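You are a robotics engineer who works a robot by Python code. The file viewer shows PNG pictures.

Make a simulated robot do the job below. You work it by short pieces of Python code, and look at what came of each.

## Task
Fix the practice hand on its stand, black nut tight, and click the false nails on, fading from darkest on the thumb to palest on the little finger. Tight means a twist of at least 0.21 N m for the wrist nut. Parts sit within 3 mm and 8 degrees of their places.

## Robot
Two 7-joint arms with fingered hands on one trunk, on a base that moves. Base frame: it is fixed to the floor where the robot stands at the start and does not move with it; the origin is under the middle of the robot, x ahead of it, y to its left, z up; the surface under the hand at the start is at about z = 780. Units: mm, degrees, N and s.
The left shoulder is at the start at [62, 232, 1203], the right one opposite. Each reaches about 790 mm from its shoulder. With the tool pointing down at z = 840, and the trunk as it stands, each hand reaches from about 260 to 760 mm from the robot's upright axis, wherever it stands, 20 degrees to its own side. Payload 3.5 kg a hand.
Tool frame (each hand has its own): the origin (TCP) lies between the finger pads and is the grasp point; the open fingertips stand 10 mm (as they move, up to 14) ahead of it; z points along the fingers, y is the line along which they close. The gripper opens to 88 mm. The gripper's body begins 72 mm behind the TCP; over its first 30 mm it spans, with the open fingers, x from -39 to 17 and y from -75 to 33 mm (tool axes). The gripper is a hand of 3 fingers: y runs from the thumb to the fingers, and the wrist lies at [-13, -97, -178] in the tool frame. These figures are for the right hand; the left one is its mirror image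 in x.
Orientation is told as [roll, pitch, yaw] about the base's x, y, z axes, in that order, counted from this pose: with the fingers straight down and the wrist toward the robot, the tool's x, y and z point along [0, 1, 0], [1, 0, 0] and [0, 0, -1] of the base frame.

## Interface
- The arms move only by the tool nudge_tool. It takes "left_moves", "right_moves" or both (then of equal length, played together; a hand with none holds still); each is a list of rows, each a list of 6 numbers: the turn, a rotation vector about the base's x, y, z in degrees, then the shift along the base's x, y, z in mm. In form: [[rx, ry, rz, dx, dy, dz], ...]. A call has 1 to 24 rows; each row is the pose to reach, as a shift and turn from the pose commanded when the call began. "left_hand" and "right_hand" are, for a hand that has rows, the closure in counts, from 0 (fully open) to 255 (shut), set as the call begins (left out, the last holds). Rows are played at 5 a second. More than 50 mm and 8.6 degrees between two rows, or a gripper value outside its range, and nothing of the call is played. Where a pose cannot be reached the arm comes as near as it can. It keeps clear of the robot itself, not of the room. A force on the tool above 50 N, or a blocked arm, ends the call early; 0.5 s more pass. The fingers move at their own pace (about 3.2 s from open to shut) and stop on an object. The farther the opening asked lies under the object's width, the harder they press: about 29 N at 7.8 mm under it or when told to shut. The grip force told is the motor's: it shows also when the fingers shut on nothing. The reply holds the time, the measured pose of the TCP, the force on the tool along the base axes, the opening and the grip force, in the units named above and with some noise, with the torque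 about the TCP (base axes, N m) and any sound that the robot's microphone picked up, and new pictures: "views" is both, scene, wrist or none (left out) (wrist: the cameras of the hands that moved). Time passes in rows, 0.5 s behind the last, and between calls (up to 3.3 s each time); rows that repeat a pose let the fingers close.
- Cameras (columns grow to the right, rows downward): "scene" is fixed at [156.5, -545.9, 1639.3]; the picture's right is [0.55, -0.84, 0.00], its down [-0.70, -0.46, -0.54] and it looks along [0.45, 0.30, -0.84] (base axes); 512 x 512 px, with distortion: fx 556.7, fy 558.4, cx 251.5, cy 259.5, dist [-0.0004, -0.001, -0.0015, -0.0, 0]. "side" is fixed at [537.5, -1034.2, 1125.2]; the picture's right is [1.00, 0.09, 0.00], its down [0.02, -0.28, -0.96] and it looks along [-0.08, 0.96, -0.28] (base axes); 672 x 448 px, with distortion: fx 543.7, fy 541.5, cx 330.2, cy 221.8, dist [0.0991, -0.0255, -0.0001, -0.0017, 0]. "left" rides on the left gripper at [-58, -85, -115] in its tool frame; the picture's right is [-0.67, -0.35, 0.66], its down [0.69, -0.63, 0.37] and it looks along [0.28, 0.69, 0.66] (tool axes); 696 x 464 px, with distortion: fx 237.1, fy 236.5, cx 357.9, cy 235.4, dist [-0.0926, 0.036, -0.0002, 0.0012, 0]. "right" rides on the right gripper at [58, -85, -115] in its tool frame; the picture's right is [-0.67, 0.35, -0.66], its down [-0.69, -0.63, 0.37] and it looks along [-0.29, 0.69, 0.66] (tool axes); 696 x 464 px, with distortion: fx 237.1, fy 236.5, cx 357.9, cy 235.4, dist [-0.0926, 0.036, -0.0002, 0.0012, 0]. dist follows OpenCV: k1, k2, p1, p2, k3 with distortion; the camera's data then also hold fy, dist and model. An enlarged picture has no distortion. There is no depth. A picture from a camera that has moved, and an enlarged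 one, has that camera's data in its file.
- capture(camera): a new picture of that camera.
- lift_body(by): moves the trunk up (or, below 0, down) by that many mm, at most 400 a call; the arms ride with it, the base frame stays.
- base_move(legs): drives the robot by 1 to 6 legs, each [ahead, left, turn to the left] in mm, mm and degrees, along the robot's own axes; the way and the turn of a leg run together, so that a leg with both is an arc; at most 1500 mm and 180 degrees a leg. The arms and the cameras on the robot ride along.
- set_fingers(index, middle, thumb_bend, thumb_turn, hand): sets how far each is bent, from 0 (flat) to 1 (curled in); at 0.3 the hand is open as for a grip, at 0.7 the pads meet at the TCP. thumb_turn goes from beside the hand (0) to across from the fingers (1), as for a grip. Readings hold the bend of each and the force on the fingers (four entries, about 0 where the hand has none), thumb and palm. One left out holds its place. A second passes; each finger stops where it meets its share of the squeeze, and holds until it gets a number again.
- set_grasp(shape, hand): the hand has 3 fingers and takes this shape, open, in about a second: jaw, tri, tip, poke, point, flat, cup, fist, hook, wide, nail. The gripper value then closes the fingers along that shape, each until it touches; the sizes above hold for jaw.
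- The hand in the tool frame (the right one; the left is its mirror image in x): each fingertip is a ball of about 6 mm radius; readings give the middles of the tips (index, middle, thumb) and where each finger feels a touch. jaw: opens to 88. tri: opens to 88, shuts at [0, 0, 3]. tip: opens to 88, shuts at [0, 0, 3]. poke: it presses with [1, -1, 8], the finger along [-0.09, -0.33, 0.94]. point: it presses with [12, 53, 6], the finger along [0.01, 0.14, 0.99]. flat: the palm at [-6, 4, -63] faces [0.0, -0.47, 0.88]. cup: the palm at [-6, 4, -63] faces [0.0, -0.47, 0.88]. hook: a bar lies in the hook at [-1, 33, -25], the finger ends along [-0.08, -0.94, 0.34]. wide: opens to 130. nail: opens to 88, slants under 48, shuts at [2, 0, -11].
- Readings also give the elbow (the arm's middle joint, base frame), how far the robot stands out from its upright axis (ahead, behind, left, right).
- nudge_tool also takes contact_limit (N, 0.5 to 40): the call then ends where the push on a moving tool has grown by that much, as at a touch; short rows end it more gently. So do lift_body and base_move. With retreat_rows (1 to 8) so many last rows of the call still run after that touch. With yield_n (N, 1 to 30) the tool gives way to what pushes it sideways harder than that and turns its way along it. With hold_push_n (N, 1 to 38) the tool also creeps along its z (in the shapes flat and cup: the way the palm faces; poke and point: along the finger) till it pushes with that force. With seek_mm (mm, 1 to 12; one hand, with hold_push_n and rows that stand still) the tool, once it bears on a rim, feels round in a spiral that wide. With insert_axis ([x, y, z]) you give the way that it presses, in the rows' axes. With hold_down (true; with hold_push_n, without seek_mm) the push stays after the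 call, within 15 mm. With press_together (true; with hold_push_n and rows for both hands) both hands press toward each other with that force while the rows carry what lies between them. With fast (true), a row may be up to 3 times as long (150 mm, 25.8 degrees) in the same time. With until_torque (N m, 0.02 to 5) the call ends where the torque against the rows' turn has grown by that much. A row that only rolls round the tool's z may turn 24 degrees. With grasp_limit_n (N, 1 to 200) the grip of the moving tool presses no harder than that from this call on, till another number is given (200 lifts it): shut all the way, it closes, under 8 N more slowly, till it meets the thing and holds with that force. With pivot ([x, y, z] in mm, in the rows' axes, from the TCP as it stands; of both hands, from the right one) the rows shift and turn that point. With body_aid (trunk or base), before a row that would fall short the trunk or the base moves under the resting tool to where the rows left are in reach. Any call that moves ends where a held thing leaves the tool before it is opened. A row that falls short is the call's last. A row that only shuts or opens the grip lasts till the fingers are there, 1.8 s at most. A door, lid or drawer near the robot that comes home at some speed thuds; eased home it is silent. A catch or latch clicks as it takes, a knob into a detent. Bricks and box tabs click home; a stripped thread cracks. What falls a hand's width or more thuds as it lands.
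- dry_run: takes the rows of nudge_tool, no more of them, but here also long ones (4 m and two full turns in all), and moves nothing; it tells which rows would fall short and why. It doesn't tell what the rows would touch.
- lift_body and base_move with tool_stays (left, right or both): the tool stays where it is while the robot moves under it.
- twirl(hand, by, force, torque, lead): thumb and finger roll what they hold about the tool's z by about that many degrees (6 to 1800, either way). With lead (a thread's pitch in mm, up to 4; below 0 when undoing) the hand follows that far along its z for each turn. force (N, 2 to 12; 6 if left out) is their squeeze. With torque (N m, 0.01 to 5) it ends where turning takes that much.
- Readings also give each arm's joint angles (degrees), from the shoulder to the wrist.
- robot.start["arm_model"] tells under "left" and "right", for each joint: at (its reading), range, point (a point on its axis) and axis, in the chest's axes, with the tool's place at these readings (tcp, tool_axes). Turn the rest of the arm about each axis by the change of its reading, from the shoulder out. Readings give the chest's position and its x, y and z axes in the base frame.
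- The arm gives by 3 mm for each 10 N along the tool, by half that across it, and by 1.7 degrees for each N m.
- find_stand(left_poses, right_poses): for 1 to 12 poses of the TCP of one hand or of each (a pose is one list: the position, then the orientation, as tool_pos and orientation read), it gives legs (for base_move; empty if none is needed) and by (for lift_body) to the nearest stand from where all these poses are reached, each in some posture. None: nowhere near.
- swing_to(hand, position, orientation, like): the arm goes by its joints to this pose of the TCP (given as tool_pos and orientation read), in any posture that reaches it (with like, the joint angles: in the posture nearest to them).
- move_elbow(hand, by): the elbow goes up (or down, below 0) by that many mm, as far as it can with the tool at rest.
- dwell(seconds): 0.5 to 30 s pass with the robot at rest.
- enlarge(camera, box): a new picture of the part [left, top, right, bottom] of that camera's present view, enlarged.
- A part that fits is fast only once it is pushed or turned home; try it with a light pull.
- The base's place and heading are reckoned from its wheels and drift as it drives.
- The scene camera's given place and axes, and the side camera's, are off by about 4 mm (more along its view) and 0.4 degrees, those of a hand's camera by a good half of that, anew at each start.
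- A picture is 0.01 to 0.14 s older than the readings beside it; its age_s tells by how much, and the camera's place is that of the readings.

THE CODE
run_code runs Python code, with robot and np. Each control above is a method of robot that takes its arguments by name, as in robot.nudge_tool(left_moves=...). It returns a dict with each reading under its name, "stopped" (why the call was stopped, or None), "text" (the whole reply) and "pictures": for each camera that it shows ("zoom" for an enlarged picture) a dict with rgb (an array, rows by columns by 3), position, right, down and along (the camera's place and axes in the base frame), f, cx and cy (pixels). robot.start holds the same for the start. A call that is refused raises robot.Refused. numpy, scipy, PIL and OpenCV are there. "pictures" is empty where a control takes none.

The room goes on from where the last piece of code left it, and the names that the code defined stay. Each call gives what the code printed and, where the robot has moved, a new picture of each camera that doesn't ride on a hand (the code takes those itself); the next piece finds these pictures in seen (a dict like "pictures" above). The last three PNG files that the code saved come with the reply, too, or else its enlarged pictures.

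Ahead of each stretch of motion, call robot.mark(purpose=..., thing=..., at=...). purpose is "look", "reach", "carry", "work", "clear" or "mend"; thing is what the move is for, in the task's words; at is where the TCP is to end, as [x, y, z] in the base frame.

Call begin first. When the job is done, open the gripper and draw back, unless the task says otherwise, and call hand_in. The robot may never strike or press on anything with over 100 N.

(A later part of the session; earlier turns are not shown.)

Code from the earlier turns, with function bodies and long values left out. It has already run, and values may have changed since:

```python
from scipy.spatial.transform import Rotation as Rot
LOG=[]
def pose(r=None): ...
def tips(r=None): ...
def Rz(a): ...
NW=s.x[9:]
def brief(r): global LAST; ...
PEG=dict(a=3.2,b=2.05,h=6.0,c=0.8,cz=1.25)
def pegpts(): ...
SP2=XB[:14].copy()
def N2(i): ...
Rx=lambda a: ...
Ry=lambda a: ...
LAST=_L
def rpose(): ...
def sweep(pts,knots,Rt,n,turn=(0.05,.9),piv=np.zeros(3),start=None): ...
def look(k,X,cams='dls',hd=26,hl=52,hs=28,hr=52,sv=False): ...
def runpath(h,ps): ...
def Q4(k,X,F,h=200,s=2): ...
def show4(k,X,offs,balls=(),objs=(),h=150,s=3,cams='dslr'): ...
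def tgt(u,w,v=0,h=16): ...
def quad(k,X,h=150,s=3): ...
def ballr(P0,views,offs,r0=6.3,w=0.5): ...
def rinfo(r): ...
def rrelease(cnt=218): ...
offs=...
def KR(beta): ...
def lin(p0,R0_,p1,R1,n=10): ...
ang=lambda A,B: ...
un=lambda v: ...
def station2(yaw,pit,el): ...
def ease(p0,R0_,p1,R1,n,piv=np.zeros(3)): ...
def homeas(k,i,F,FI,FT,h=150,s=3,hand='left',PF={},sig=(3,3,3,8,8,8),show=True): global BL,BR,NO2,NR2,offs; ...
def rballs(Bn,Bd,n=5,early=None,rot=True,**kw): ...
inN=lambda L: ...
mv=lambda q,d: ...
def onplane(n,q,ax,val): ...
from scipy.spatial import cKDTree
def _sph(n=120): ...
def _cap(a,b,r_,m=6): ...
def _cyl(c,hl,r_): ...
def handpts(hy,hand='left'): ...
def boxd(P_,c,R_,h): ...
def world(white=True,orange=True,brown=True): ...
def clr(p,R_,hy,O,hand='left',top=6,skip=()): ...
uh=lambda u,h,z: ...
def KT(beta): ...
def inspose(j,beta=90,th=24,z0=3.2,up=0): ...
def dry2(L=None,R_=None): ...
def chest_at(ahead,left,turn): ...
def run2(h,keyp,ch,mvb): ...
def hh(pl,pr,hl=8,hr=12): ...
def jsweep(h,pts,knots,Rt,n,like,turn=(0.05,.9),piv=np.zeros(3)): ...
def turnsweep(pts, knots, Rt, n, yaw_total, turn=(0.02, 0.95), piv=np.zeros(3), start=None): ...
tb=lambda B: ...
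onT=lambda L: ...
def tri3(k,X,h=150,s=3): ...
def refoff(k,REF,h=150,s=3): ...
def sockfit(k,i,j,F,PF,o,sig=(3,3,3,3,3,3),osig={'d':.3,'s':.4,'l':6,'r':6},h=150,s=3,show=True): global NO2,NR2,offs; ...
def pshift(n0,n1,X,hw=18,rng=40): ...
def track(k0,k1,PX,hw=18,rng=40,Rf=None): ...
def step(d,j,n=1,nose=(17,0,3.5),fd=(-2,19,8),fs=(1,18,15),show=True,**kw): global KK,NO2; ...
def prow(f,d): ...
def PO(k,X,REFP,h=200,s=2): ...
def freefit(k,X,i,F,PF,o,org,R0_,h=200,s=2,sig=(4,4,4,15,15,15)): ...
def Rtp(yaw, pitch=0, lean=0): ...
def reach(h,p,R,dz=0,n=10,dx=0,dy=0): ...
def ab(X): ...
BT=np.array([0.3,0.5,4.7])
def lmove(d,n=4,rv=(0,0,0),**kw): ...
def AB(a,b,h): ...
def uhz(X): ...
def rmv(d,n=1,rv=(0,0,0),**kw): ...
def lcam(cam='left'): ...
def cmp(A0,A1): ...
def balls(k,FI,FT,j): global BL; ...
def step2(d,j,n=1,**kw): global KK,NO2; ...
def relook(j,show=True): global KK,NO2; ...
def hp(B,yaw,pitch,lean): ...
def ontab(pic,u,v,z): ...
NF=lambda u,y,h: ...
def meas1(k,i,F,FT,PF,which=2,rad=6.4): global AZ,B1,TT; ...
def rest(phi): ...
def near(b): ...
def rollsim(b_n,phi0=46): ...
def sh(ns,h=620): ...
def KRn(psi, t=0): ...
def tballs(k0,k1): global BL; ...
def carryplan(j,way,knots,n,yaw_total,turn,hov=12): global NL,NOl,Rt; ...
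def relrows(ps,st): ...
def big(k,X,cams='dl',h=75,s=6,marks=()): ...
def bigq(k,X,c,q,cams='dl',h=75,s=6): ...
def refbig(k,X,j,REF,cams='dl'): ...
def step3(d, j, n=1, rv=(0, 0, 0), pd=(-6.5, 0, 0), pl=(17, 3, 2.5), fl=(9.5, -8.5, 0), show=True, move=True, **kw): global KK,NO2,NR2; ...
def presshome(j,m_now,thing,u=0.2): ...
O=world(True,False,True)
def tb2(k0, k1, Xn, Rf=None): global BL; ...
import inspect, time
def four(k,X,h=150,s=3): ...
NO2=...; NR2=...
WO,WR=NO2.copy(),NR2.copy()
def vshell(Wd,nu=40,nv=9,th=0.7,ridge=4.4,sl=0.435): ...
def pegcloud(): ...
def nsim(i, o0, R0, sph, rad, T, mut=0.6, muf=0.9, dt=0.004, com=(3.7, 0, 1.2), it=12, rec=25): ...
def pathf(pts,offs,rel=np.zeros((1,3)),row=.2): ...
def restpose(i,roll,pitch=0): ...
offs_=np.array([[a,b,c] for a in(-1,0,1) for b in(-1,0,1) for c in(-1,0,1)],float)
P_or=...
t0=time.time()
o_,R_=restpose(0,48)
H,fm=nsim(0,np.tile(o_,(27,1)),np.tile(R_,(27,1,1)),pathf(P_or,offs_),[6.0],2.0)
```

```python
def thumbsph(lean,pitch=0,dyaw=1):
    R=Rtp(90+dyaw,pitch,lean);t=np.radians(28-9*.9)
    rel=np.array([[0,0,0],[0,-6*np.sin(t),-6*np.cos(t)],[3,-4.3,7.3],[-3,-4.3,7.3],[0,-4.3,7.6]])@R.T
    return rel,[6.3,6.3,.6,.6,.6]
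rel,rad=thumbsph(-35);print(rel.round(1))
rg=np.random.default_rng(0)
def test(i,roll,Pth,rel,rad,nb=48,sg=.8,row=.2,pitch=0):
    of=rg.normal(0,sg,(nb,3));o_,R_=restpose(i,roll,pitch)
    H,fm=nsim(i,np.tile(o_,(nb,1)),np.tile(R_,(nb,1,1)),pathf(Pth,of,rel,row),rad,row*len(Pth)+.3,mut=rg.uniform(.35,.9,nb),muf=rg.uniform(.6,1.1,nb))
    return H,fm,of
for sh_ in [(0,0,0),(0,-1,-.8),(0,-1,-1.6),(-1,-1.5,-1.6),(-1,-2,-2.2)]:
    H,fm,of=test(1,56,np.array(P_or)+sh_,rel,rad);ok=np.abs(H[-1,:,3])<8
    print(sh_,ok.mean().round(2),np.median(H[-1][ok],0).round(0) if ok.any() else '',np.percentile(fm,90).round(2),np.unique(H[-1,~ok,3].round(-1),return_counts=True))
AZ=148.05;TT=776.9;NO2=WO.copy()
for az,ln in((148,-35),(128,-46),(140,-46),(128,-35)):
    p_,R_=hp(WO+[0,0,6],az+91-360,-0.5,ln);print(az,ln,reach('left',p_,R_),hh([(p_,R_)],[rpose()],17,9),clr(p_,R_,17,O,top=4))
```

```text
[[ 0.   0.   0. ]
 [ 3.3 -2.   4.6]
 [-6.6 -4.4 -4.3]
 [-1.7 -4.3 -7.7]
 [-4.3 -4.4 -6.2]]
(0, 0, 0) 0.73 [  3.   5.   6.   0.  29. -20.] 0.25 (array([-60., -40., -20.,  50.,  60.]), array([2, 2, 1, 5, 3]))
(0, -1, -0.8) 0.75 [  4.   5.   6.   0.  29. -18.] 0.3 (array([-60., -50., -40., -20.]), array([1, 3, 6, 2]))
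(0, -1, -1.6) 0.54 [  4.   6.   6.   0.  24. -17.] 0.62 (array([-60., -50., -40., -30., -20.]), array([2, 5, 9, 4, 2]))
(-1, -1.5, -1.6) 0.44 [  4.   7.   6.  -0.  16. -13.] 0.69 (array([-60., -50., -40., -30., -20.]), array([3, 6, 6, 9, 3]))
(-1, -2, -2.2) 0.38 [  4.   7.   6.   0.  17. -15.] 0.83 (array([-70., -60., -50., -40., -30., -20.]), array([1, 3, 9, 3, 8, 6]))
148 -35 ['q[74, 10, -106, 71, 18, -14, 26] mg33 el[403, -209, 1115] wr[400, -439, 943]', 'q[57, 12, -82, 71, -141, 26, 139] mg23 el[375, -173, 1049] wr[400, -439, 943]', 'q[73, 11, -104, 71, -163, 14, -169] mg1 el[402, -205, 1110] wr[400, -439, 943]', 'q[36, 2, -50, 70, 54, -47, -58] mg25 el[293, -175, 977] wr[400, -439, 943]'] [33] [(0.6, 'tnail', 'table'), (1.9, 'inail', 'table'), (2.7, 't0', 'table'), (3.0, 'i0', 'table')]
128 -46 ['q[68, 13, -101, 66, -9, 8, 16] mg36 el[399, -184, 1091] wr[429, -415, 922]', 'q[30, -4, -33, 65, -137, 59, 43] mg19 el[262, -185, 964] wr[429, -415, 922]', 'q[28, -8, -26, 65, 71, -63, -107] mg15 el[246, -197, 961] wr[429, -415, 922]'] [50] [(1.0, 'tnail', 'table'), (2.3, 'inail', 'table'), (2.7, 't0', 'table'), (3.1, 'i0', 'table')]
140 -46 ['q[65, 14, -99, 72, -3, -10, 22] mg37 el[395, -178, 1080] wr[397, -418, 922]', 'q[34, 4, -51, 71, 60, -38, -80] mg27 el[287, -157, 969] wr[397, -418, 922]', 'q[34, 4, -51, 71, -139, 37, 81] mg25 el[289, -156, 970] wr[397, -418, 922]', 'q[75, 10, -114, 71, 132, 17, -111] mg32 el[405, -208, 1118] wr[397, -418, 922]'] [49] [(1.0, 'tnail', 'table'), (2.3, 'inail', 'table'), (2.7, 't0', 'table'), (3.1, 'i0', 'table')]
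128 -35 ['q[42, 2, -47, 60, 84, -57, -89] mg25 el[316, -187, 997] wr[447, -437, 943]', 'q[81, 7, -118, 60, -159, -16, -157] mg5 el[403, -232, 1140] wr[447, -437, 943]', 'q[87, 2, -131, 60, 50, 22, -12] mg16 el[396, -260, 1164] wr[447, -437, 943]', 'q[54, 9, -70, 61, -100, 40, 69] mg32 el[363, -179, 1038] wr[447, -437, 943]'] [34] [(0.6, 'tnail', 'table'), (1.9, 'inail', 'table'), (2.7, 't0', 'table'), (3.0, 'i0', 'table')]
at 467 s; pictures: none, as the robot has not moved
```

```python
def cem(i,start,mu_,sd_,build,score,rel,rad,iters,npop=32,nn=10,sg=.85,row=.2,tmax=80):
    t0=time.time()
    for k in range(iters):
        X=mu_+sd_*rg.normal(size=(npop,len(mu_)));X[0]=mu_;Ps=np.array([build(x) for x in X]).transpose(1,0,2)
        e0=rg.normal(0,sg,(nn//2,3));e0=np.r_[e0,-e0];e1=rg.normal(0,.4,(nn,3));Pb=np.repeat(Ps,nn,1)+np.tile(e0,(npop,1))+np.linspace(0,1,len(Ps))[:,None,None]*np.tile(e1,(npop,1));B=npop*nn
        H,fm=nsim(i,np.tile(start[0],(B,1)),np.tile(start[1],(B,1,1)),pathf(Pb,0,rel,row),rad,row*len(Ps)+.1,mut=np.tile(rg.uniform(.35,1,nn),npop),muf=np.tile(rg.uniform(.5,1.1,nn),npop),it=8)
        sc=score(H,fm).reshape(npop,nn).mean(1);el=np.argsort(-sc)[:8];print(k,sc[0].round(2),sc.mean().round(2),sc[el].mean().round(2),round(time.time()-t0))
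        mu_=X[el].mean(0);sd_=.6*sd_+.4*X[el].std(0)+.03
        if time.time()-t0>tmax: break
    return mu_,sd_
def b1(x):
    A,B,C=x.reshape(3,3);C=C.copy();C[2]=max(C[2],9.6)
    return np.array([A+[-1,-2,4],A,(A+B)/2,B,(B+C)/2,C,C+[3,.5,1.5]])
sc1=lambda H,fm:(np.abs(H[-1,:,3])<8)*(np.abs(H[-1,:,4]-28)<5)-.15*np.minimum(fm,2)
mu1=np.array([15,.5,16.5,15.5,1.5,13.3,19.5,6,11.]);sd1=np.ones(9)*1.5
mu1,sd1=cem(1,restpose(1,56),mu1,sd1,b1,sc1,rel[[0,3,4]],[6.3,.6,.6],12);print(mu1.reshape(3,3).round(1),sd1.round(1))
```

```text
0 0.88 0.57 0.88 4
1 0.68 0.61 0.87 8
2 0.88 0.65 0.9 12
3 0.77 0.77 0.94 16
4 0.99 0.79 0.98 19
5 0.98 0.86 0.98 23
6 0.98 0.93 0.99 27
7 0.98 0.87 0.98 31
8 0.98 0.87 0.99 34
9 0.88 0.84 0.92 38
10 0.88 0.79 0.88 42
11 0.99 0.89 0.99 45
[[17.2 -2.2 14.6]
 [17.8 -0.4 10.5]
 [21.9  7.   9.1]] [1.  1.5 0.6 0.8 0.7 0.6 0.6 0.7 0.7]
at 467 s; pictures: none, as the robot has not moved
```

```python
PW_=b1(mu1);print(PW_.round(1))
for sg in (.5,.85,1.2):
    H,fm,of=test(1,56,PW_,rel,rad,nb=200,sg=sg);ok=np.abs(H[-1,:,3])<8
    print(sg,ok.mean(),np.percentile(H[-1][ok],[10,50,90],axis=0).round(0).tolist(),np.percentile(fm,90).round(2))
print(np.c_[of[~ok].round(1),H[-1,~ok,3].round(0)][:30])
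H,fm,of=test(1,56,PW_,rel,rad,nb=2,sg=0);print(H[:,0].round(1))
```

```text
[[16.2 -4.2 18.6]
 [17.2 -2.2 14.6]
 [17.5 -1.3 12.5]
 [17.8 -0.4 10.5]
 [19.8  3.3 10. ]
 [21.9  7.   9.6]
 [24.9  7.5 11.1]]
0.5 0.975 [[3.0, 5.0, 6.0, 0.0, 29.0, -12.0], [4.0, 5.0, 6.0, 0.0, 29.0, -5.0], [4.0, 6.0, 6.0, 0.0, 29.0, -2.0]] 0.17
0.85 0.875 [[3.0, 5.0, 6.0, 0.0, 29.0, -14.0], [4.0, 5.0, 6.0, 0.0, 29.0, -6.0], [4.0, 6.0, 6.0, 0.0, 29.0, -2.0]] 0.23
1.2 0.79 [[3.0, 5.0, 6.0, 0.0, 29.0, -15.0], [4.0, 5.0, 6.0, 0.0, 29.0, -7.0], [4.0, 7.0, 6.0, 0.0, 29.0, -1.0]] 0.33
[[ -1.6  -1.2  -2.2 -12. ]
 [ -0.5  -0.2   2.7  55. ]
 [  0.5   0.8   2.3  55. ]
 [  1.    0.9   1.3  55. ]
 [ -0.9   1.   -0.7 -15. ]
 [  1.9  -0.8   2.   55. ]
 [ -1.8   1.5  -1.3 -11. ]
 [ -0.1   0.3  -1.6 -13. ]
 [  0.3  -0.1   3.3  55. ]
 [  0.6  -0.3   2.1  55. ]
 [ -1.8  -0.   -0.9 -13. ]
 [ -0.7   1.7  -1.4 -19. ]
 [ -0.1   1.6  -1.4 -12. ]
 [ -0.2   0.2   3.3  55. ]
 [  0.5   0.7   2.2  55. ]
 [  0.9   1.5   1.3  55. ]
 [  2.7   0.2   0.7  55. ]
 [ -1.2  -0.5  -1.3 -15. ]
 [  0.8  -0.5   2.4  55. ]
 [  1.6  -0.8   1.6  55. ]
 [ -0.8   0.   -2.4 -13. ]
 [  0.   -0.    2.6  55. ]
 [ -0.5   1.1  -2.4 -14. ]
 [  0.5   1.4  -2.7 -13. ]
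 [  1.5  -1.9   1.4  55. ]
 [  0.1   1.4  -1.4 -15. ]
 [  0.1  -0.2   2.8  55. ]
 [  1.    0.4  -2.  -15. ]
 [  1.    0.5   1.4  55. ]
 [ -0.6   1.3  -0.9 -15. ]]
[[  0.1   0.1   4.5  54.7   1.6  -0. ]
 [  0.1   0.1   4.6  54.6   1.9   0.2]
 [  0.5   0.4   5.   50.9   7.   -0.2]
 [  0.9   0.9   5.5  45.3  12.   -1.3]
 [  1.2   1.7   6.   36.9  17.6  -4.8]
 [  1.6   2.8   6.4  25.4  23.  -10.6]
 [  3.1   5.4   6.5  -3.   28.6 -23.2]
 [  3.1   5.2   6.4   0.1  29.  -16.9]
 [  3.4   5.3   6.4   0.1  29.  -10.6]
 [  4.1   5.8   6.4   0.1  29.2  -5.4]
 [  4.2   5.8   6.4   0.   28.9  -5.7]
 [  4.2   5.8   6.4   0.   28.9  -5.7]
 [  4.2   5.8   6.4   0.   28.9  -5.7]
 [  4.2   5.8   6.4   0.   28.9  -5.7]
 [  4.2   5.8   6.4   0.   28.9  -5.7]
 [  4.2   5.8   6.4   0.   28.9  -5.7]
 [  4.2   5.8   6.4   0.   28.9  -5.7]]
at 467 s; pictures: none, as the robot has not moved
```

```python
TBt=np.array([0.1,-16.9,4.5]);Rk=Rtp(AZ+91-360,-0.5,-35);p,R=pose(LAST)
goal=NF(15,-5.5,21)-Rk@TBt+Rk@BT
ps=sweep([np.array([455,-480,842.]),goal+[4,22,10],goal],[0,.42,.8,1],Rk,14,turn=(0,.92),piv=BT,start=(p,R))
print(max(ang(a[1],b[1]) for a,b in zip([(p,R)]+ps,ps)))
ps=turnsweep([np.array([455,-480,842.]),goal+[4,22,10],goal],[0,.42,.8,1],Rk,14,-81,turn=(0,.95),piv=BT,start=(p,R))
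print(max(ang(a[1],b[1]) for a,b in zip([(p,R)]+ps,ps)))
for p_,R_ in ps: print(p_.round(0),clr(p_,R_,17,O,top=3))
print(hh(ps,[rpose()]*len(ps),17,9));print(runpath('left',ps));print(dry2(ps))
```

```text
9.092141886669632
7.492344782535586
[ 506. -442.  873.] [(69.0, 'inail', 'post0'), (70.2, 'i0', 'post0'), (70.8, 'inail', 'post1')]
[ 496. -447.  869.] [(61.9, 'inail', 'post0'), (63.3, 'i0', 'post0'), (67.4, 'inail', 'post1')]
[ 485. -453.  864.] [(55.3, 'inail', 'post0'), (56.4, 'i0', 'post0'), (65.1, 'inail', 'post1')]
[ 475. -460.  859.] [(50.7, 'inail', 'post0'), (51.5, 'i0', 'post0'), (62.9, 'inail', 'tray')]
[ 464. -469.  853.] [(47.3, 'inail', 'post0'), (48.5, 'i0', 'post0'), (57.8, 'inail', 'tray')]
[ 454. -479.  847.] [(48.3, 'inail', 'post0'), (49.3, 'i0', 'post0'), (53.8, 'inail', 'tray')]
[ 443. -492.  839.] [(47.5, 'tnail', 'table'), (49.8, 't0', 'table'), (50.1, 'inail', 'table')]
[ 432. -509.  831.] [(39.5, 'tnail', 'table'), (41.9, 't0', 'table'), (41.9, 'inail', 'table')]
[ 423. -527.  823.] [(31.8, 'tnail', 'table'), (33.9, 'inail', 'table'), (34.1, 't0', 'table')]
[ 416. -542.  816.] [(25.1, 'tnail', 'table'), (27.0, 'inail', 'table'), (27.3, 't0', 'table')]
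[ 413. -553.  811.] [(20.1, 'tnail', 'table'), (21.7, 'inail', 'table'), (22.3, 't0', 'table')]
[ 411. -561.  807.] [(16.3, 'tnail', 'table'), (17.8, 'inail', 'table'), (18.5, 't0', 'table')]
[ 410. -568.  804.] [(13.4, 'tnail', 'table'), (14.7, 'inail', 'table'), (15.5, 't0', 'table')]
[ 409. -573.  802.] [(11.2, 'tnail', 'table'), (12.6, 'inail', 'table'), (13.3, 't0', 'table')]
[113, 101, 88, 75, 63, 54, 43, 35, 29, 33, 41, 46, 49, 49]
err 0 minmg 35 endmg 35 zw 954 q [ 66.  12. -94.  76.  36. -23.   0.] elb [ 395. -186. 1084.] wr [ 381. -441.  954.]
every row is in reach
at 467 s; pictures: scene, side
```

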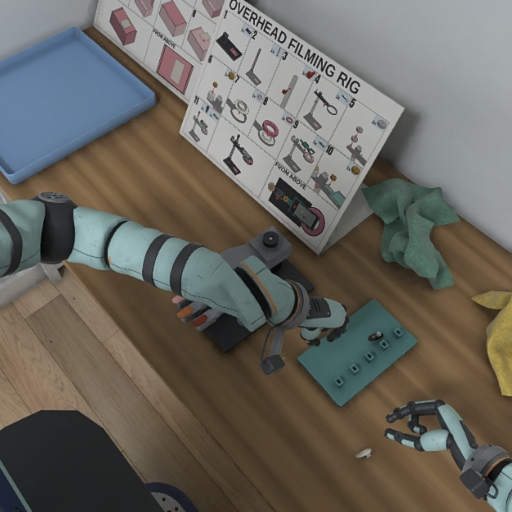

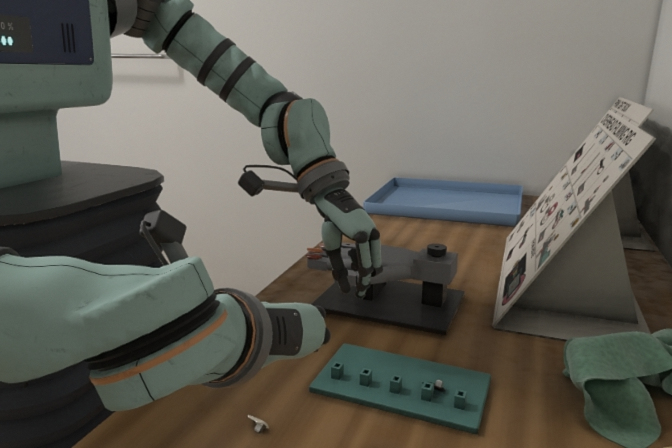

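```python
robot.mark(purpose='mend',thing='palest false nail, fallen on the table',at=ps[-1][0].round(1).tolist())
r=robot.nudge_tool(left_moves=relrows(ps,(p,R)),left_hand=193);brief(r)
NO=NF(9,0,10);look(204,NO,'dlsr',hd=34,hs=28,hl=70,hr=50);four(204,NO)
```

```text
t: 470.6 | tool_pos: [409.0, -572.7, 799.1] | orientation: [35.0, 0.0, -121.1] | wrist_force: [-0.4, -0.3, 0.8] | ft_torque: [0.03, -0.02, 0.02] | finger_gap: 21.6 | gripper_force: 0.1 | finger forces: [0.0, 0.1, 0.0, 0.1, 0.1, 0.1] | fingertips: [[0.0, 15.7, 3.3], [7.4, -3.0, -39.4], [-0.7, -17.4, 2.2]] | joint angles: [64.6, 12.8, -92.4, 76.5, 37.2, -24.6, -2.3]
at 471 s; pictures: scene, side, v361.png
```

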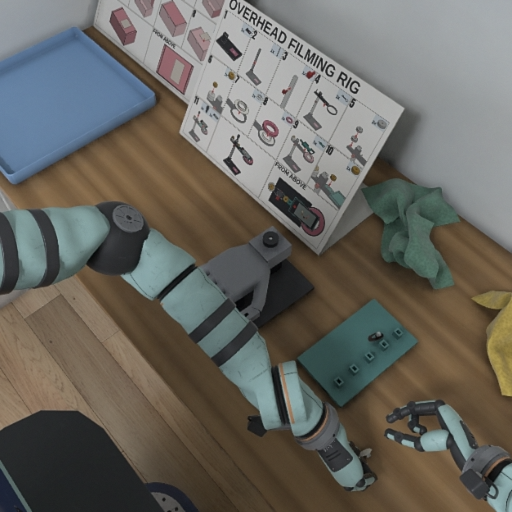

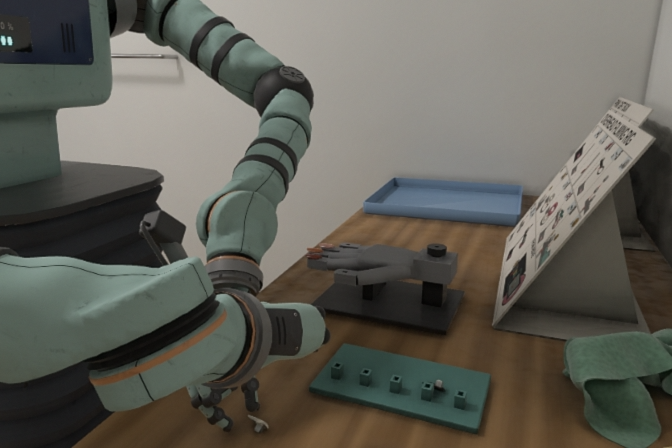

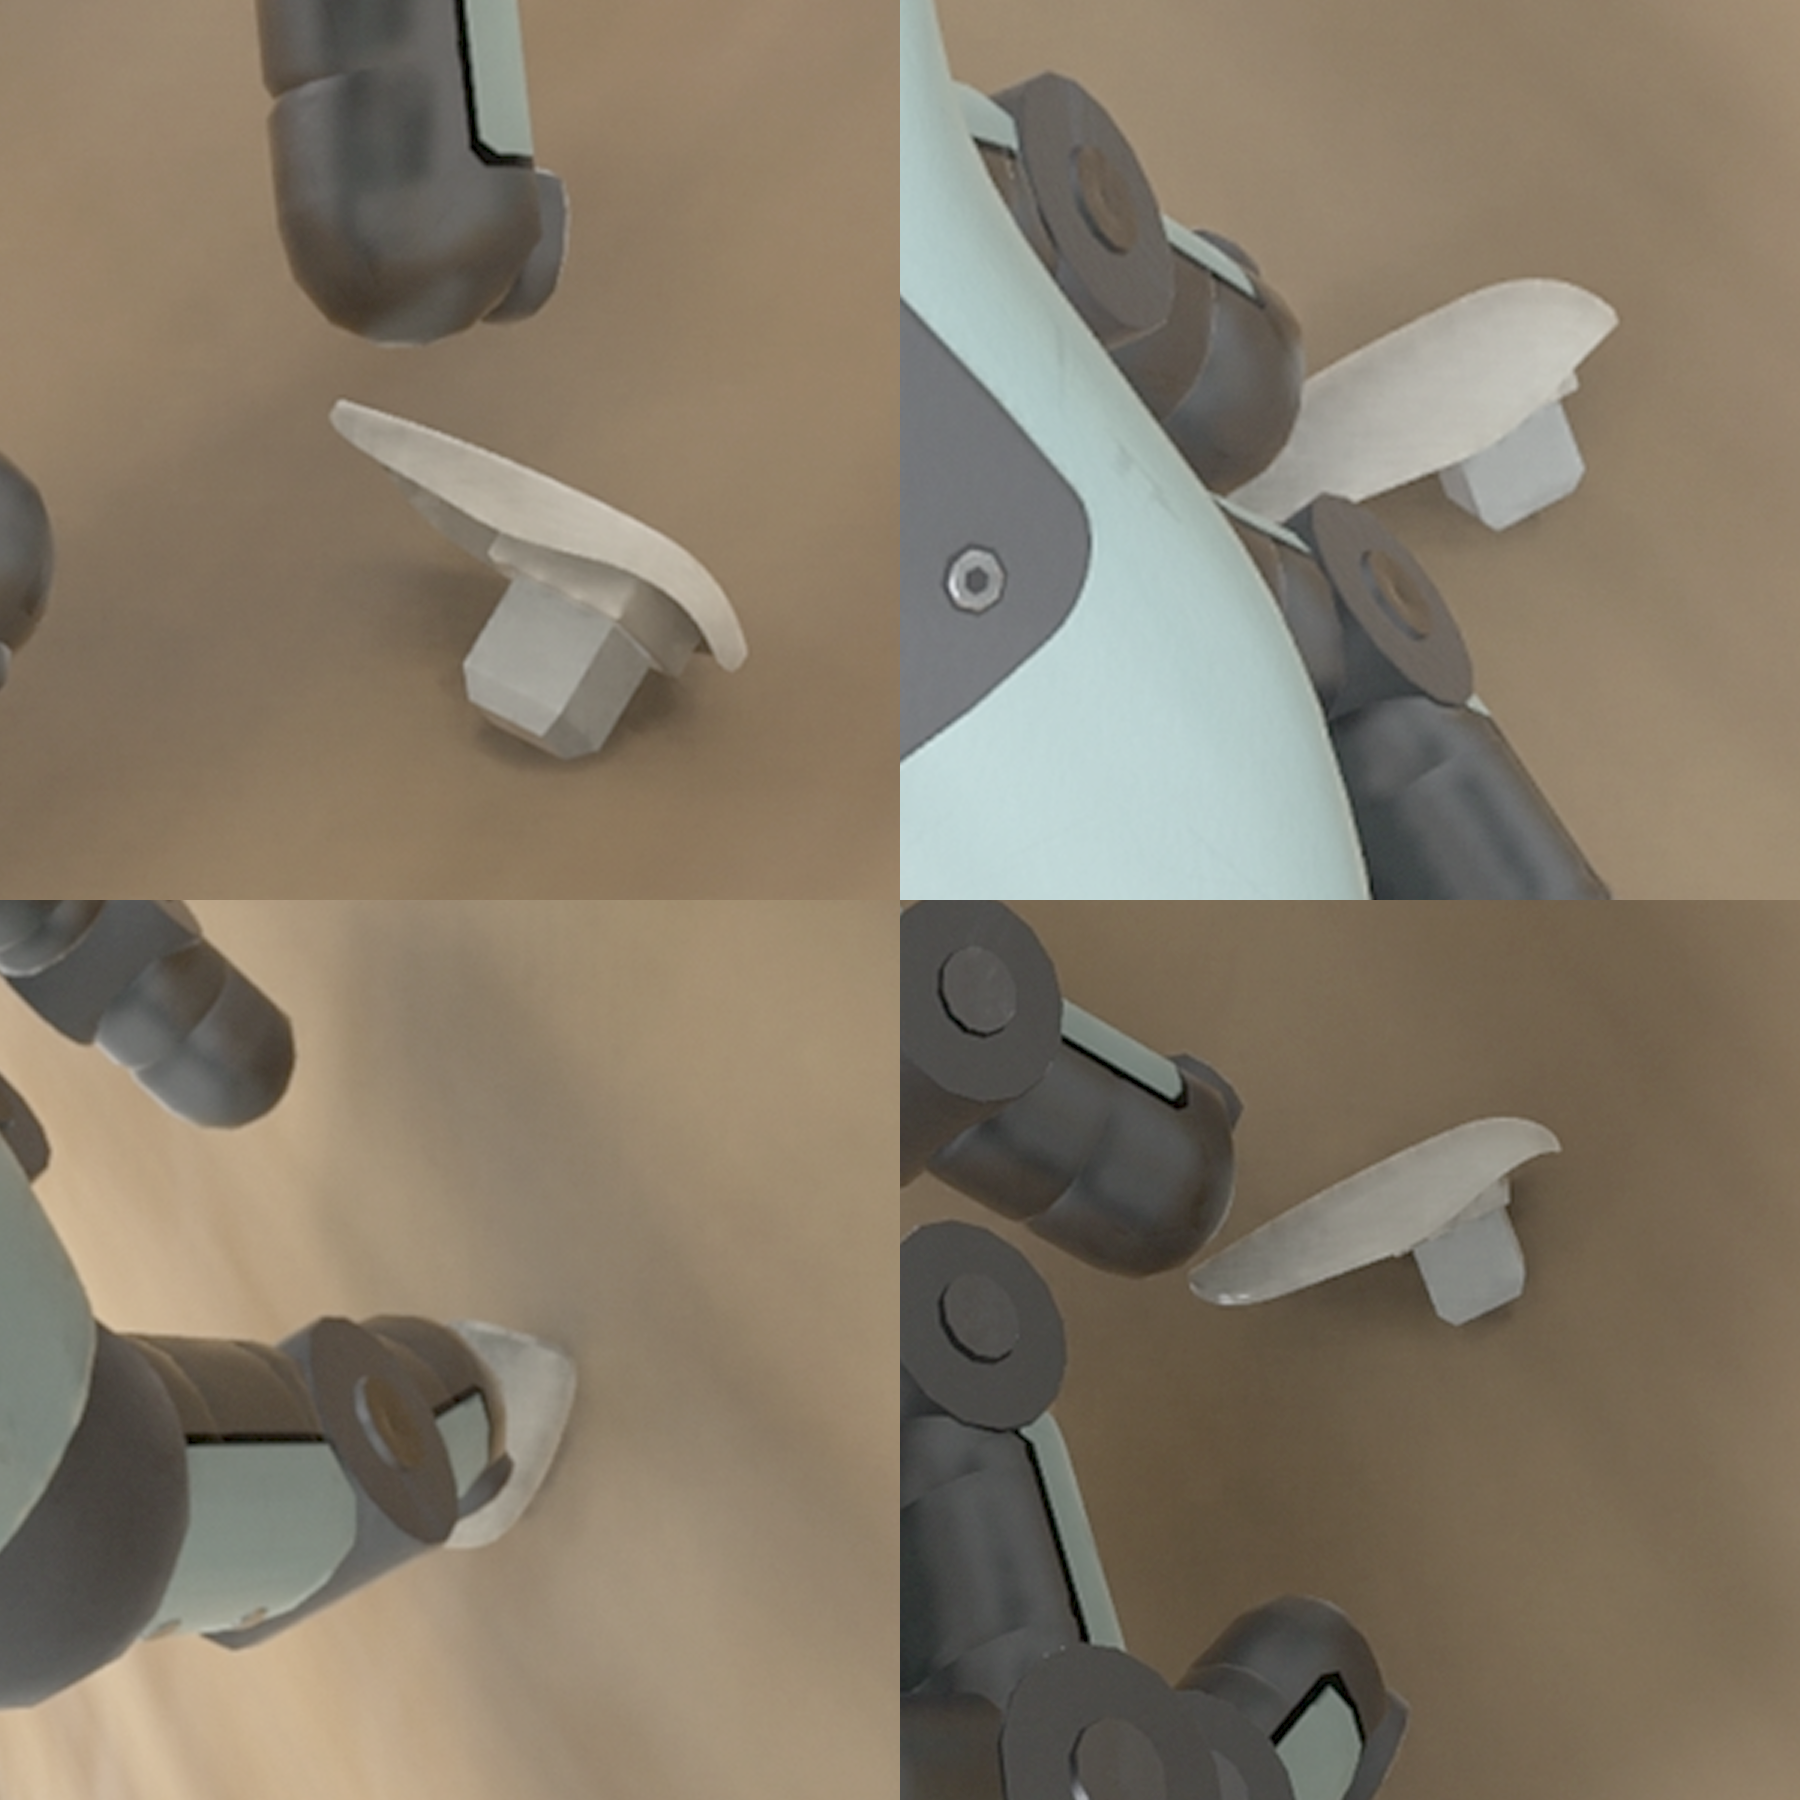

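```python
OFF0={'d':(0,1.5),'s':(3.1,-1.4),'l':(-15,0),'r':(-14.5,-40)};OFF_W=OFF0
F={'d':[(340,400),(330,416),(350,443),(405,421),(475,447),(555,481),(625,512),(675,540),(715,582),(740,622),(747,652),(732,671)],
   's':[(1310,378),(1390,335),(1475,292),(1535,278),(1580,288),(1617,320),(1360,499),(1425,476)],
   'r':[(1190,1276),(1235,1246),(1310,1202),(1390,1161),(1465,1126),(1505,1117),(1545,1128),(1561,1148),(1205,1298),(1235,1304),(1290,1291),(1370,1261)]}
PF={'d':[(464,664),(469,700),(567,759),(598,751),(488,623),(625,708)],'s':[(1585,468),(1572,491),(1498,530),(1572,435)],'r':[(1525,1273),(1521,1294),(1457,1325),(1439,1315),(1425,1280)]}
FT={'d':[(279,215),(296,279),(328,323),(375,343),(425,344),(475,325),(520,280),(541,232)],'s':[(1301,335),(1305,375),(1298,415),(1283,452),(1252,482)],'r':[(1233,1150),(1233,1190),(1218,1235),(1185,1264),(1140,1277),(1105,1267)]}
meas1(204,1,F,FT,PF)
```

```text
nail [-0.15  0.23  0.07  2.09  0.26  1.2 ] peg tip [-0.18  0.45 -5.92] cost 24.6 {'d204_n': [-0.3, 1.8], 's204_n': [2.8, -1.9], 'r204_n': [-11.7, -35.4]}
nail in left tool [  4.62 -10.34  24.25] [ 55.85 -33.53  18.8 ]
nail in right tool [-77.7   -7.05  72.32] [  48.84   51.64 -143.59]
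(np.float64(6.52), np.float64(0.6))
[ 430.22 -572.35  781.57] [ 58.11  -1.79 148.94]
lowest 777.2243815013716 776.826917034686 787.3326177940563
ball rel [17.68 -6.72 16.9 ] in nail [18.06  6.63 12.04]
at 471 s; pictures: v362.png
```

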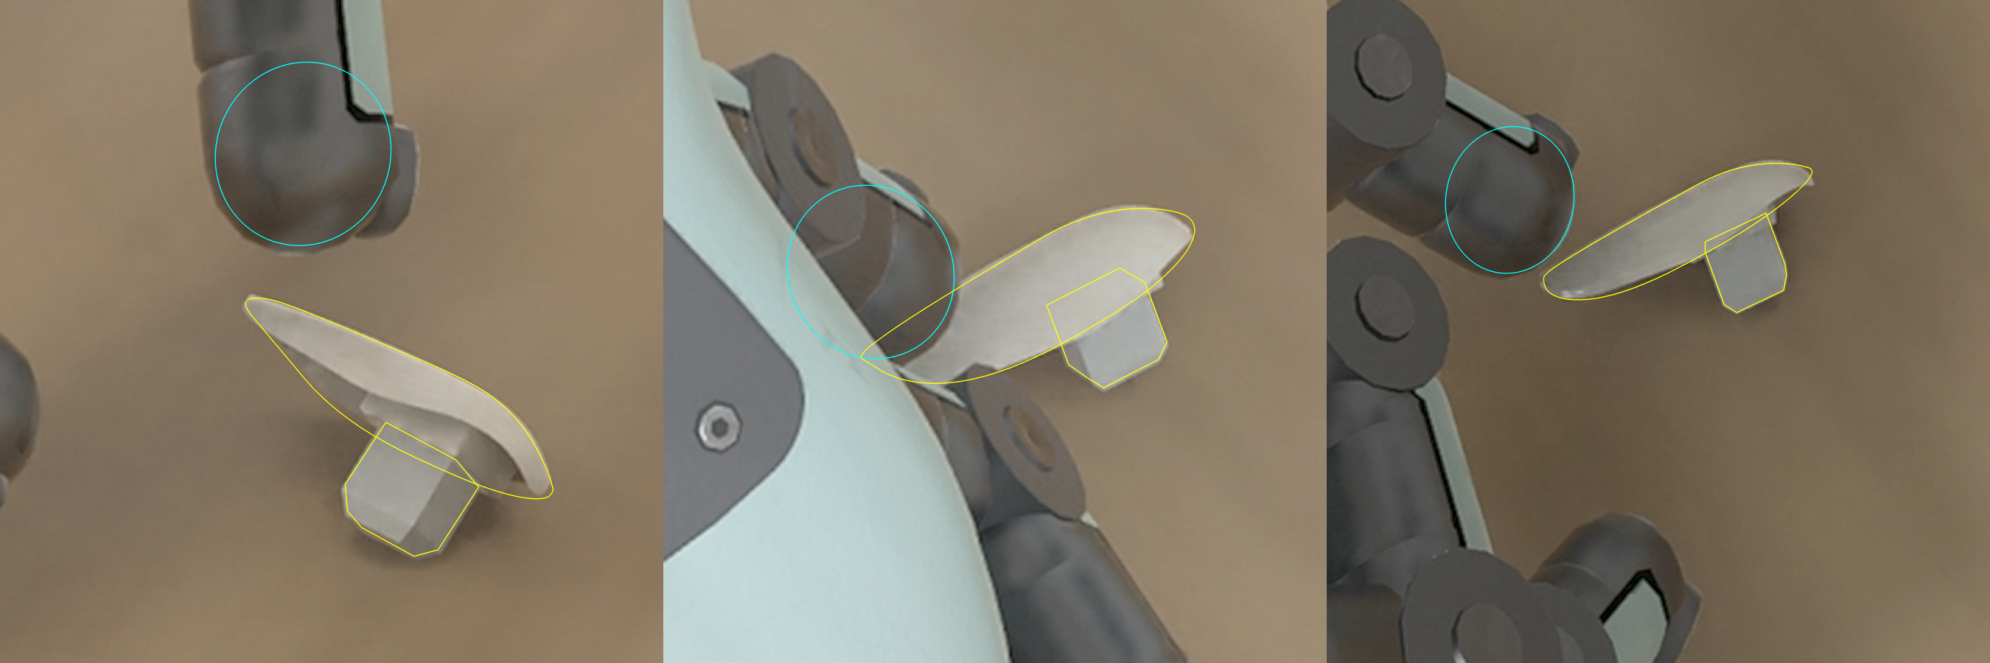

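```python
b=ballr(B1,Q4(204,NO,FT,150,3),offs,6.4,10);B1=b[0];print(b[1:]);TT=777.1;AZ=148.5
Bn=(B1-NF(0,0,0))@Rz(AZ);print(Bn,'read',(tips()[2]-NF(0,0,0))@Rz(AZ))
show4(204,NO,offs,[B1],[NO2+N2(1)@NR2.T,NO2+pegpts()@NR2.T],150,3,cams='dsr')
```

```text
(np.float64(6.4), np.float64(0.58))
[17.66 -6.47 16.95] read [15.29 -7.02 17.64]
at 471 s; pictures: v363.png
```

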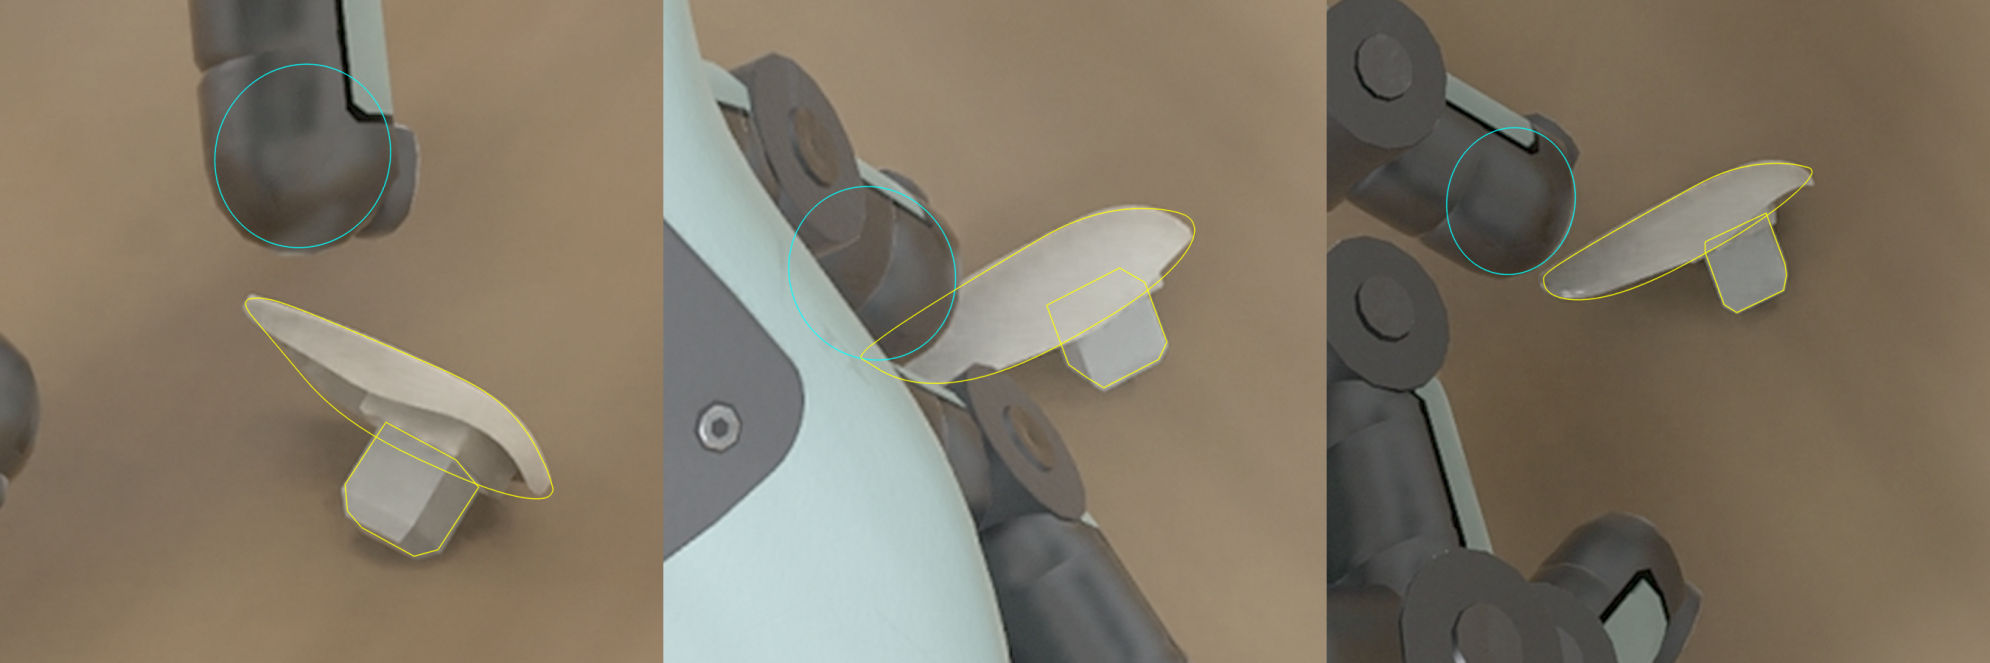

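```python
Pth=np.r_[PW_[1:],[[27.5,7.5,14]]]
rows=[np.r_[0,0,0,Rz(AZ)@(q-Bn)].round(2).tolist() for q in Pth]
r=robot.nudge_tool(left_moves=rows);brief(r)
NO=NF(12,5,7);look(205,NO,'dlsr',hd=34,hs=28,hl=70,hr=50);four(205,NO)
```

```text
t: 472.4 | tool_pos: [392.8, -580.5, 798.7] | orientation: [35.0, 0.0, -121.1] | wrist_force: [-0.1, -0.3, 0.1] | ft_torque: [-0.01, 0.04, 0.04] | finger_gap: 21.6 | gripper_force: 0.0 | finger forces: [0.0, 0.0, 0.1, 0.0, 0.1, 0.0] | fingertips: [[0.0, 15.7, 3.3], [7.4, -3.0, -39.4], [-0.7, -17.4, 2.2]] | joint angles: [63.0, 11.2, -91.1, 77.0, 35.7, -27.4, -1.0]
at 472 s; pictures: scene, side, v364.png
```

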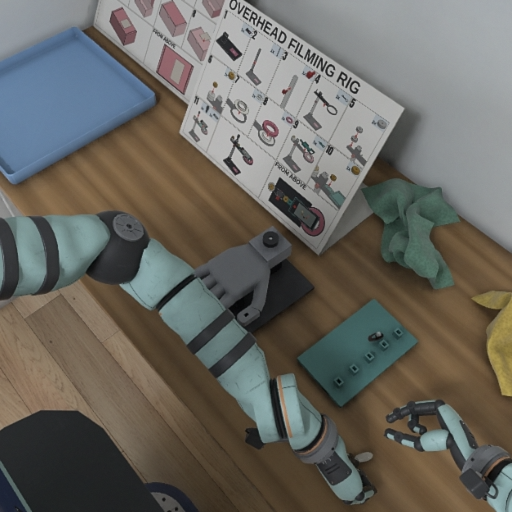

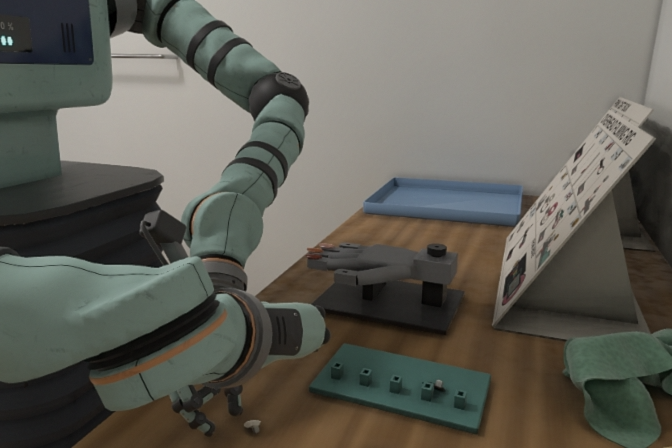

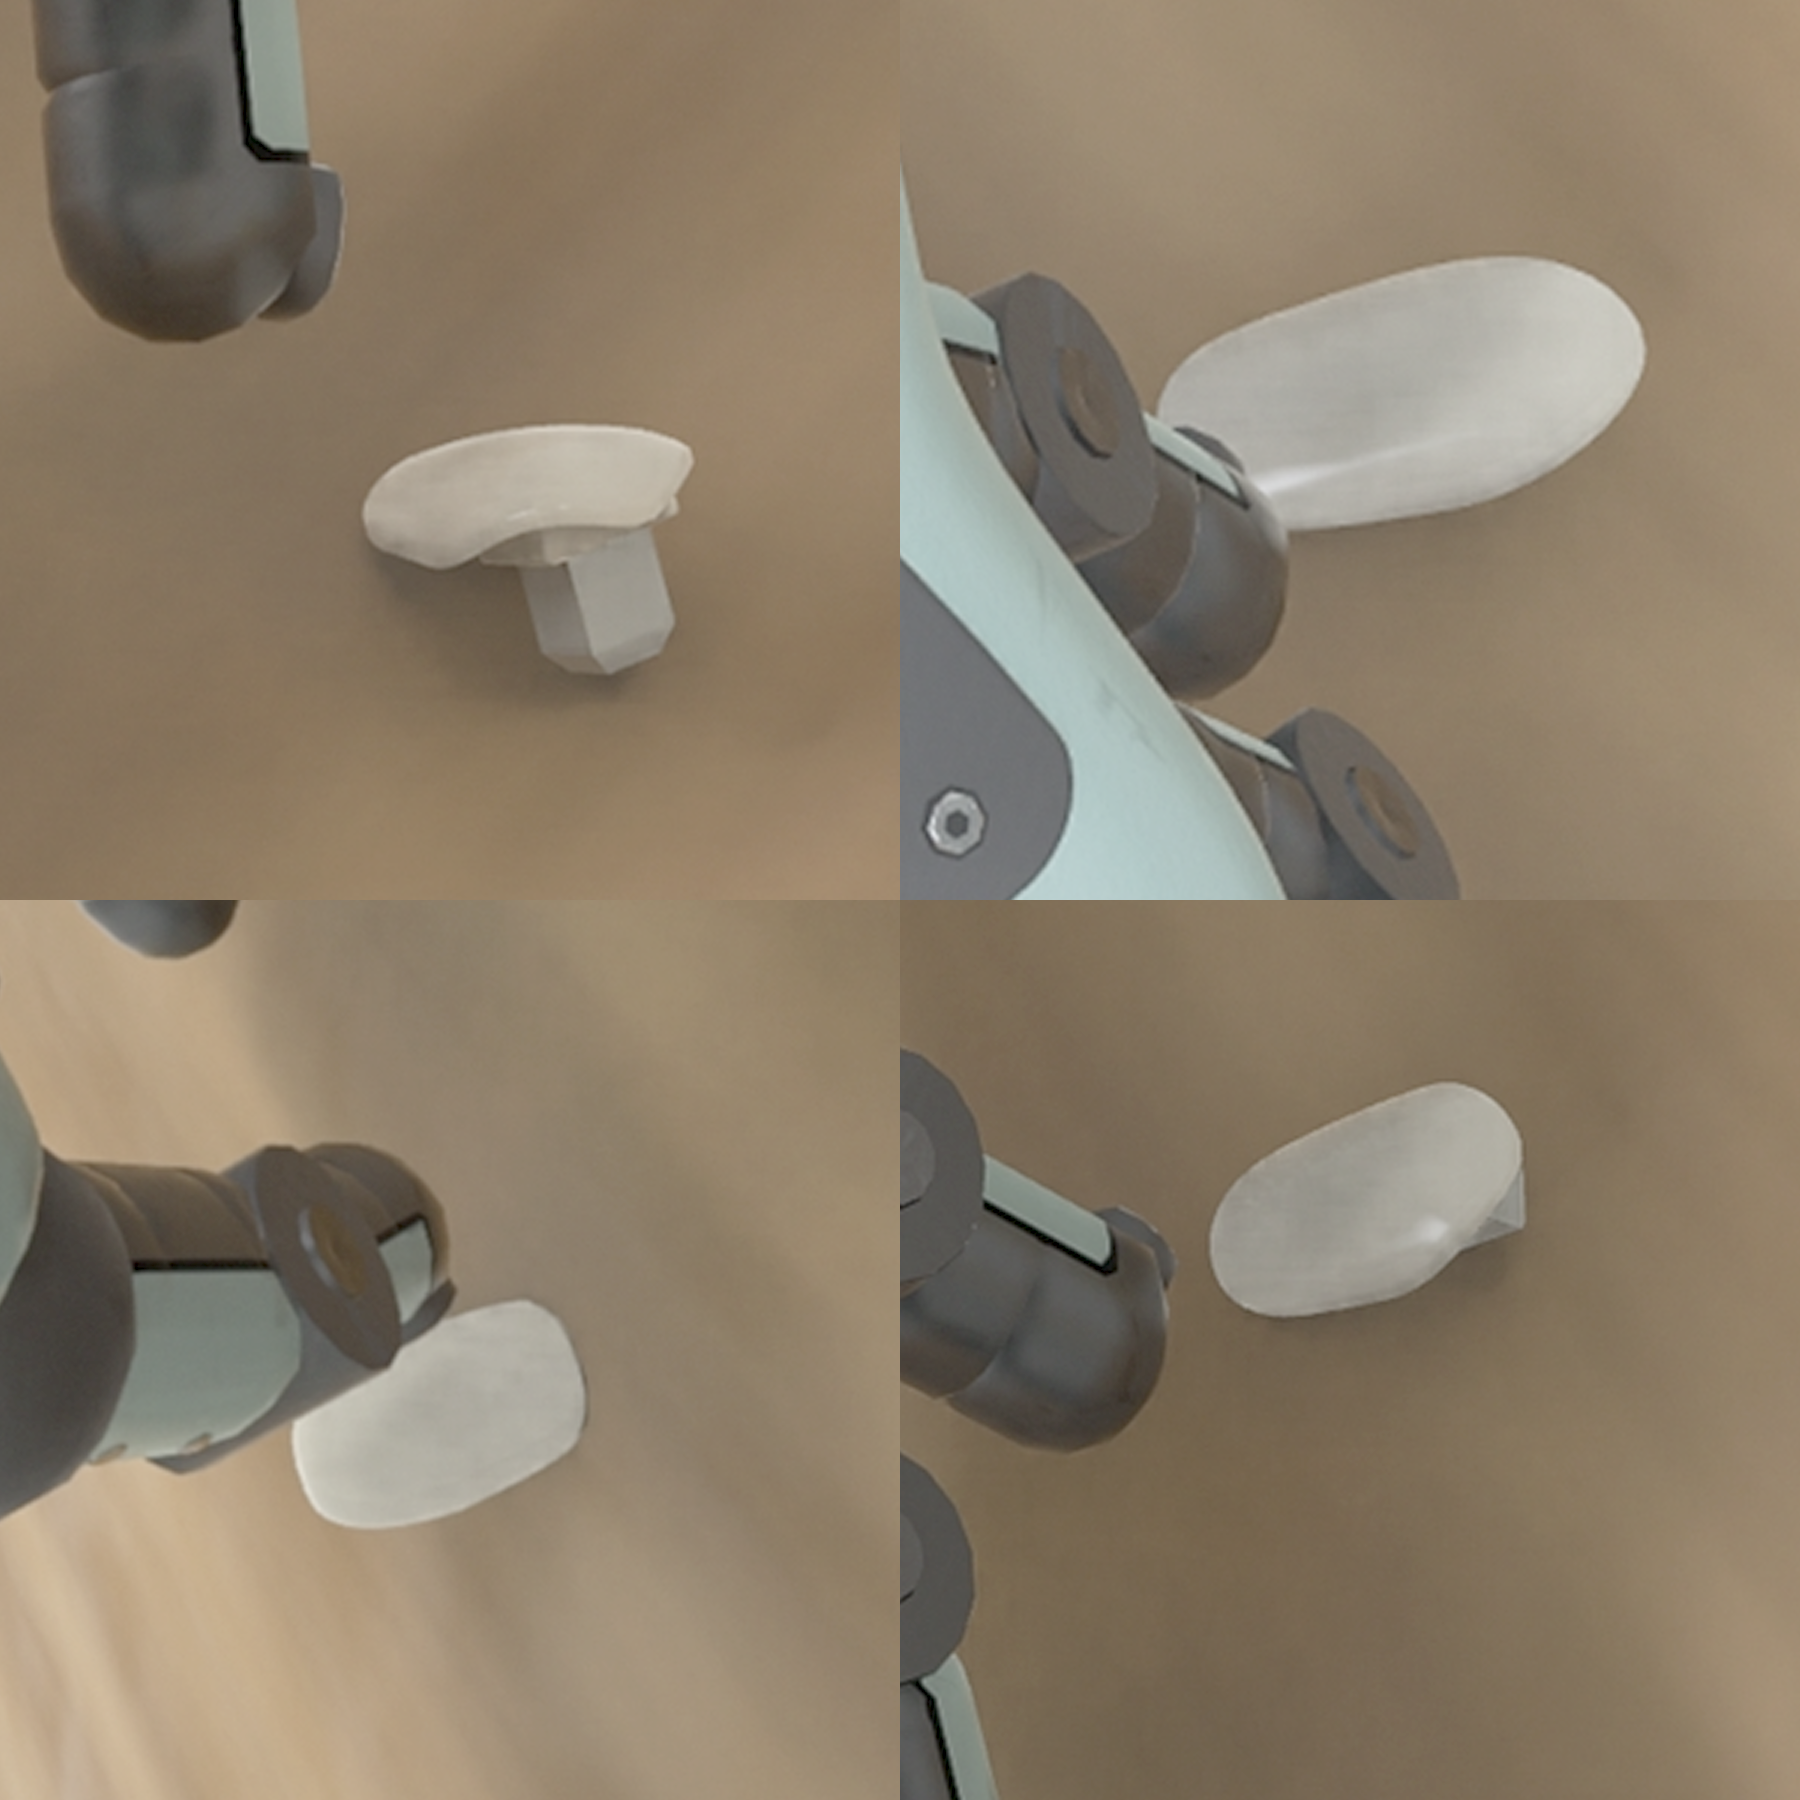

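```python
NO2=NF(3,5,6.4);NR2=Rz(AZ-18)@Ry(29)
F={'d':[(363,515),(375,483),(410,459),(470,438),(540,425),(610,425),(660,433),(690,449),(692,465),(675,494),(372,543),(405,559),(440,569)],
   's':[(1158,412),(1172,378),(1205,347),(1280,316),(1370,285),(1460,261),(1520,256),(1580,272),(1625,306),(1645,350),(1630,395),(1585,443),(1525,487),(1450,511),(1370,523),(1295,530)],
   'l':[(445,1318),(490,1305),(528,1301),(560,1322),(580,1370),(586,1410),(572,1450),(520,1480),(450,1513),(380,1528),(330,1519),(303,1485),(293,1430)],
   'r':[(1210,1245),(1222,1200),(1260,1163),(1330,1128),(1400,1095),(1445,1082),(1490,1096),(1518,1130),(1521,1165),(1450,1258),(1410,1291),(1350,1307),(1285,1317),(1235,1299)]}
PF={'d':[(531,610),(542,654),(562,668),(611,673),(662,651),(675,623),(664,575)],'r':[(1525,1224),(1495,1240)]}
FT={'d':[(49,210),(66,276),(100,321),(148,342),(197,342),(245,322),(292,280),(316,230)],'s':[(1287,535),(1289,578),(1282,620),(1268,658),(1238,686),(1200,699)],'r':[(1165,1320),(1165,1360),(1150,1405),(1115,1438),(1070,1452),(1030,1443)]}
meas1(205,1,F,FT,PF);print('read',(tips()[2]-NF(0,0,0))@Rz(AZ))
```

```text
nail [ 0.23 -0.16 -0.34  1.05 -1.43  0.94] peg tip [ 0.38 -0.05 -6.34] cost 40.9 {'d205_n': [0.2, 1.4], 's205_n': [2.3, -1.2], 'l205_n': [-10.1, 6.1], 'r205_n': [-11.9, -36.1]}
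nail in left tool [ 11.89 -20.7   25.96] [ 10.45  -7.62 -14.72]
nail in right tool [-77.45 -12.84  71.  ] [  41.61  133.91 -111.78]
(np.float64(6.5), np.float64(0.51))
[ 425.15 -574.92  783.09] [  1.56  27.57 131.56]
lowest 776.6310737153127 776.9321444989943 789.3339486753594
ball rel [22.55  9.69 17.02] in nail [15.11 10.23 19.53]
read [20.21  9.72 16.88]
at 472 s; pictures: v365.png
```

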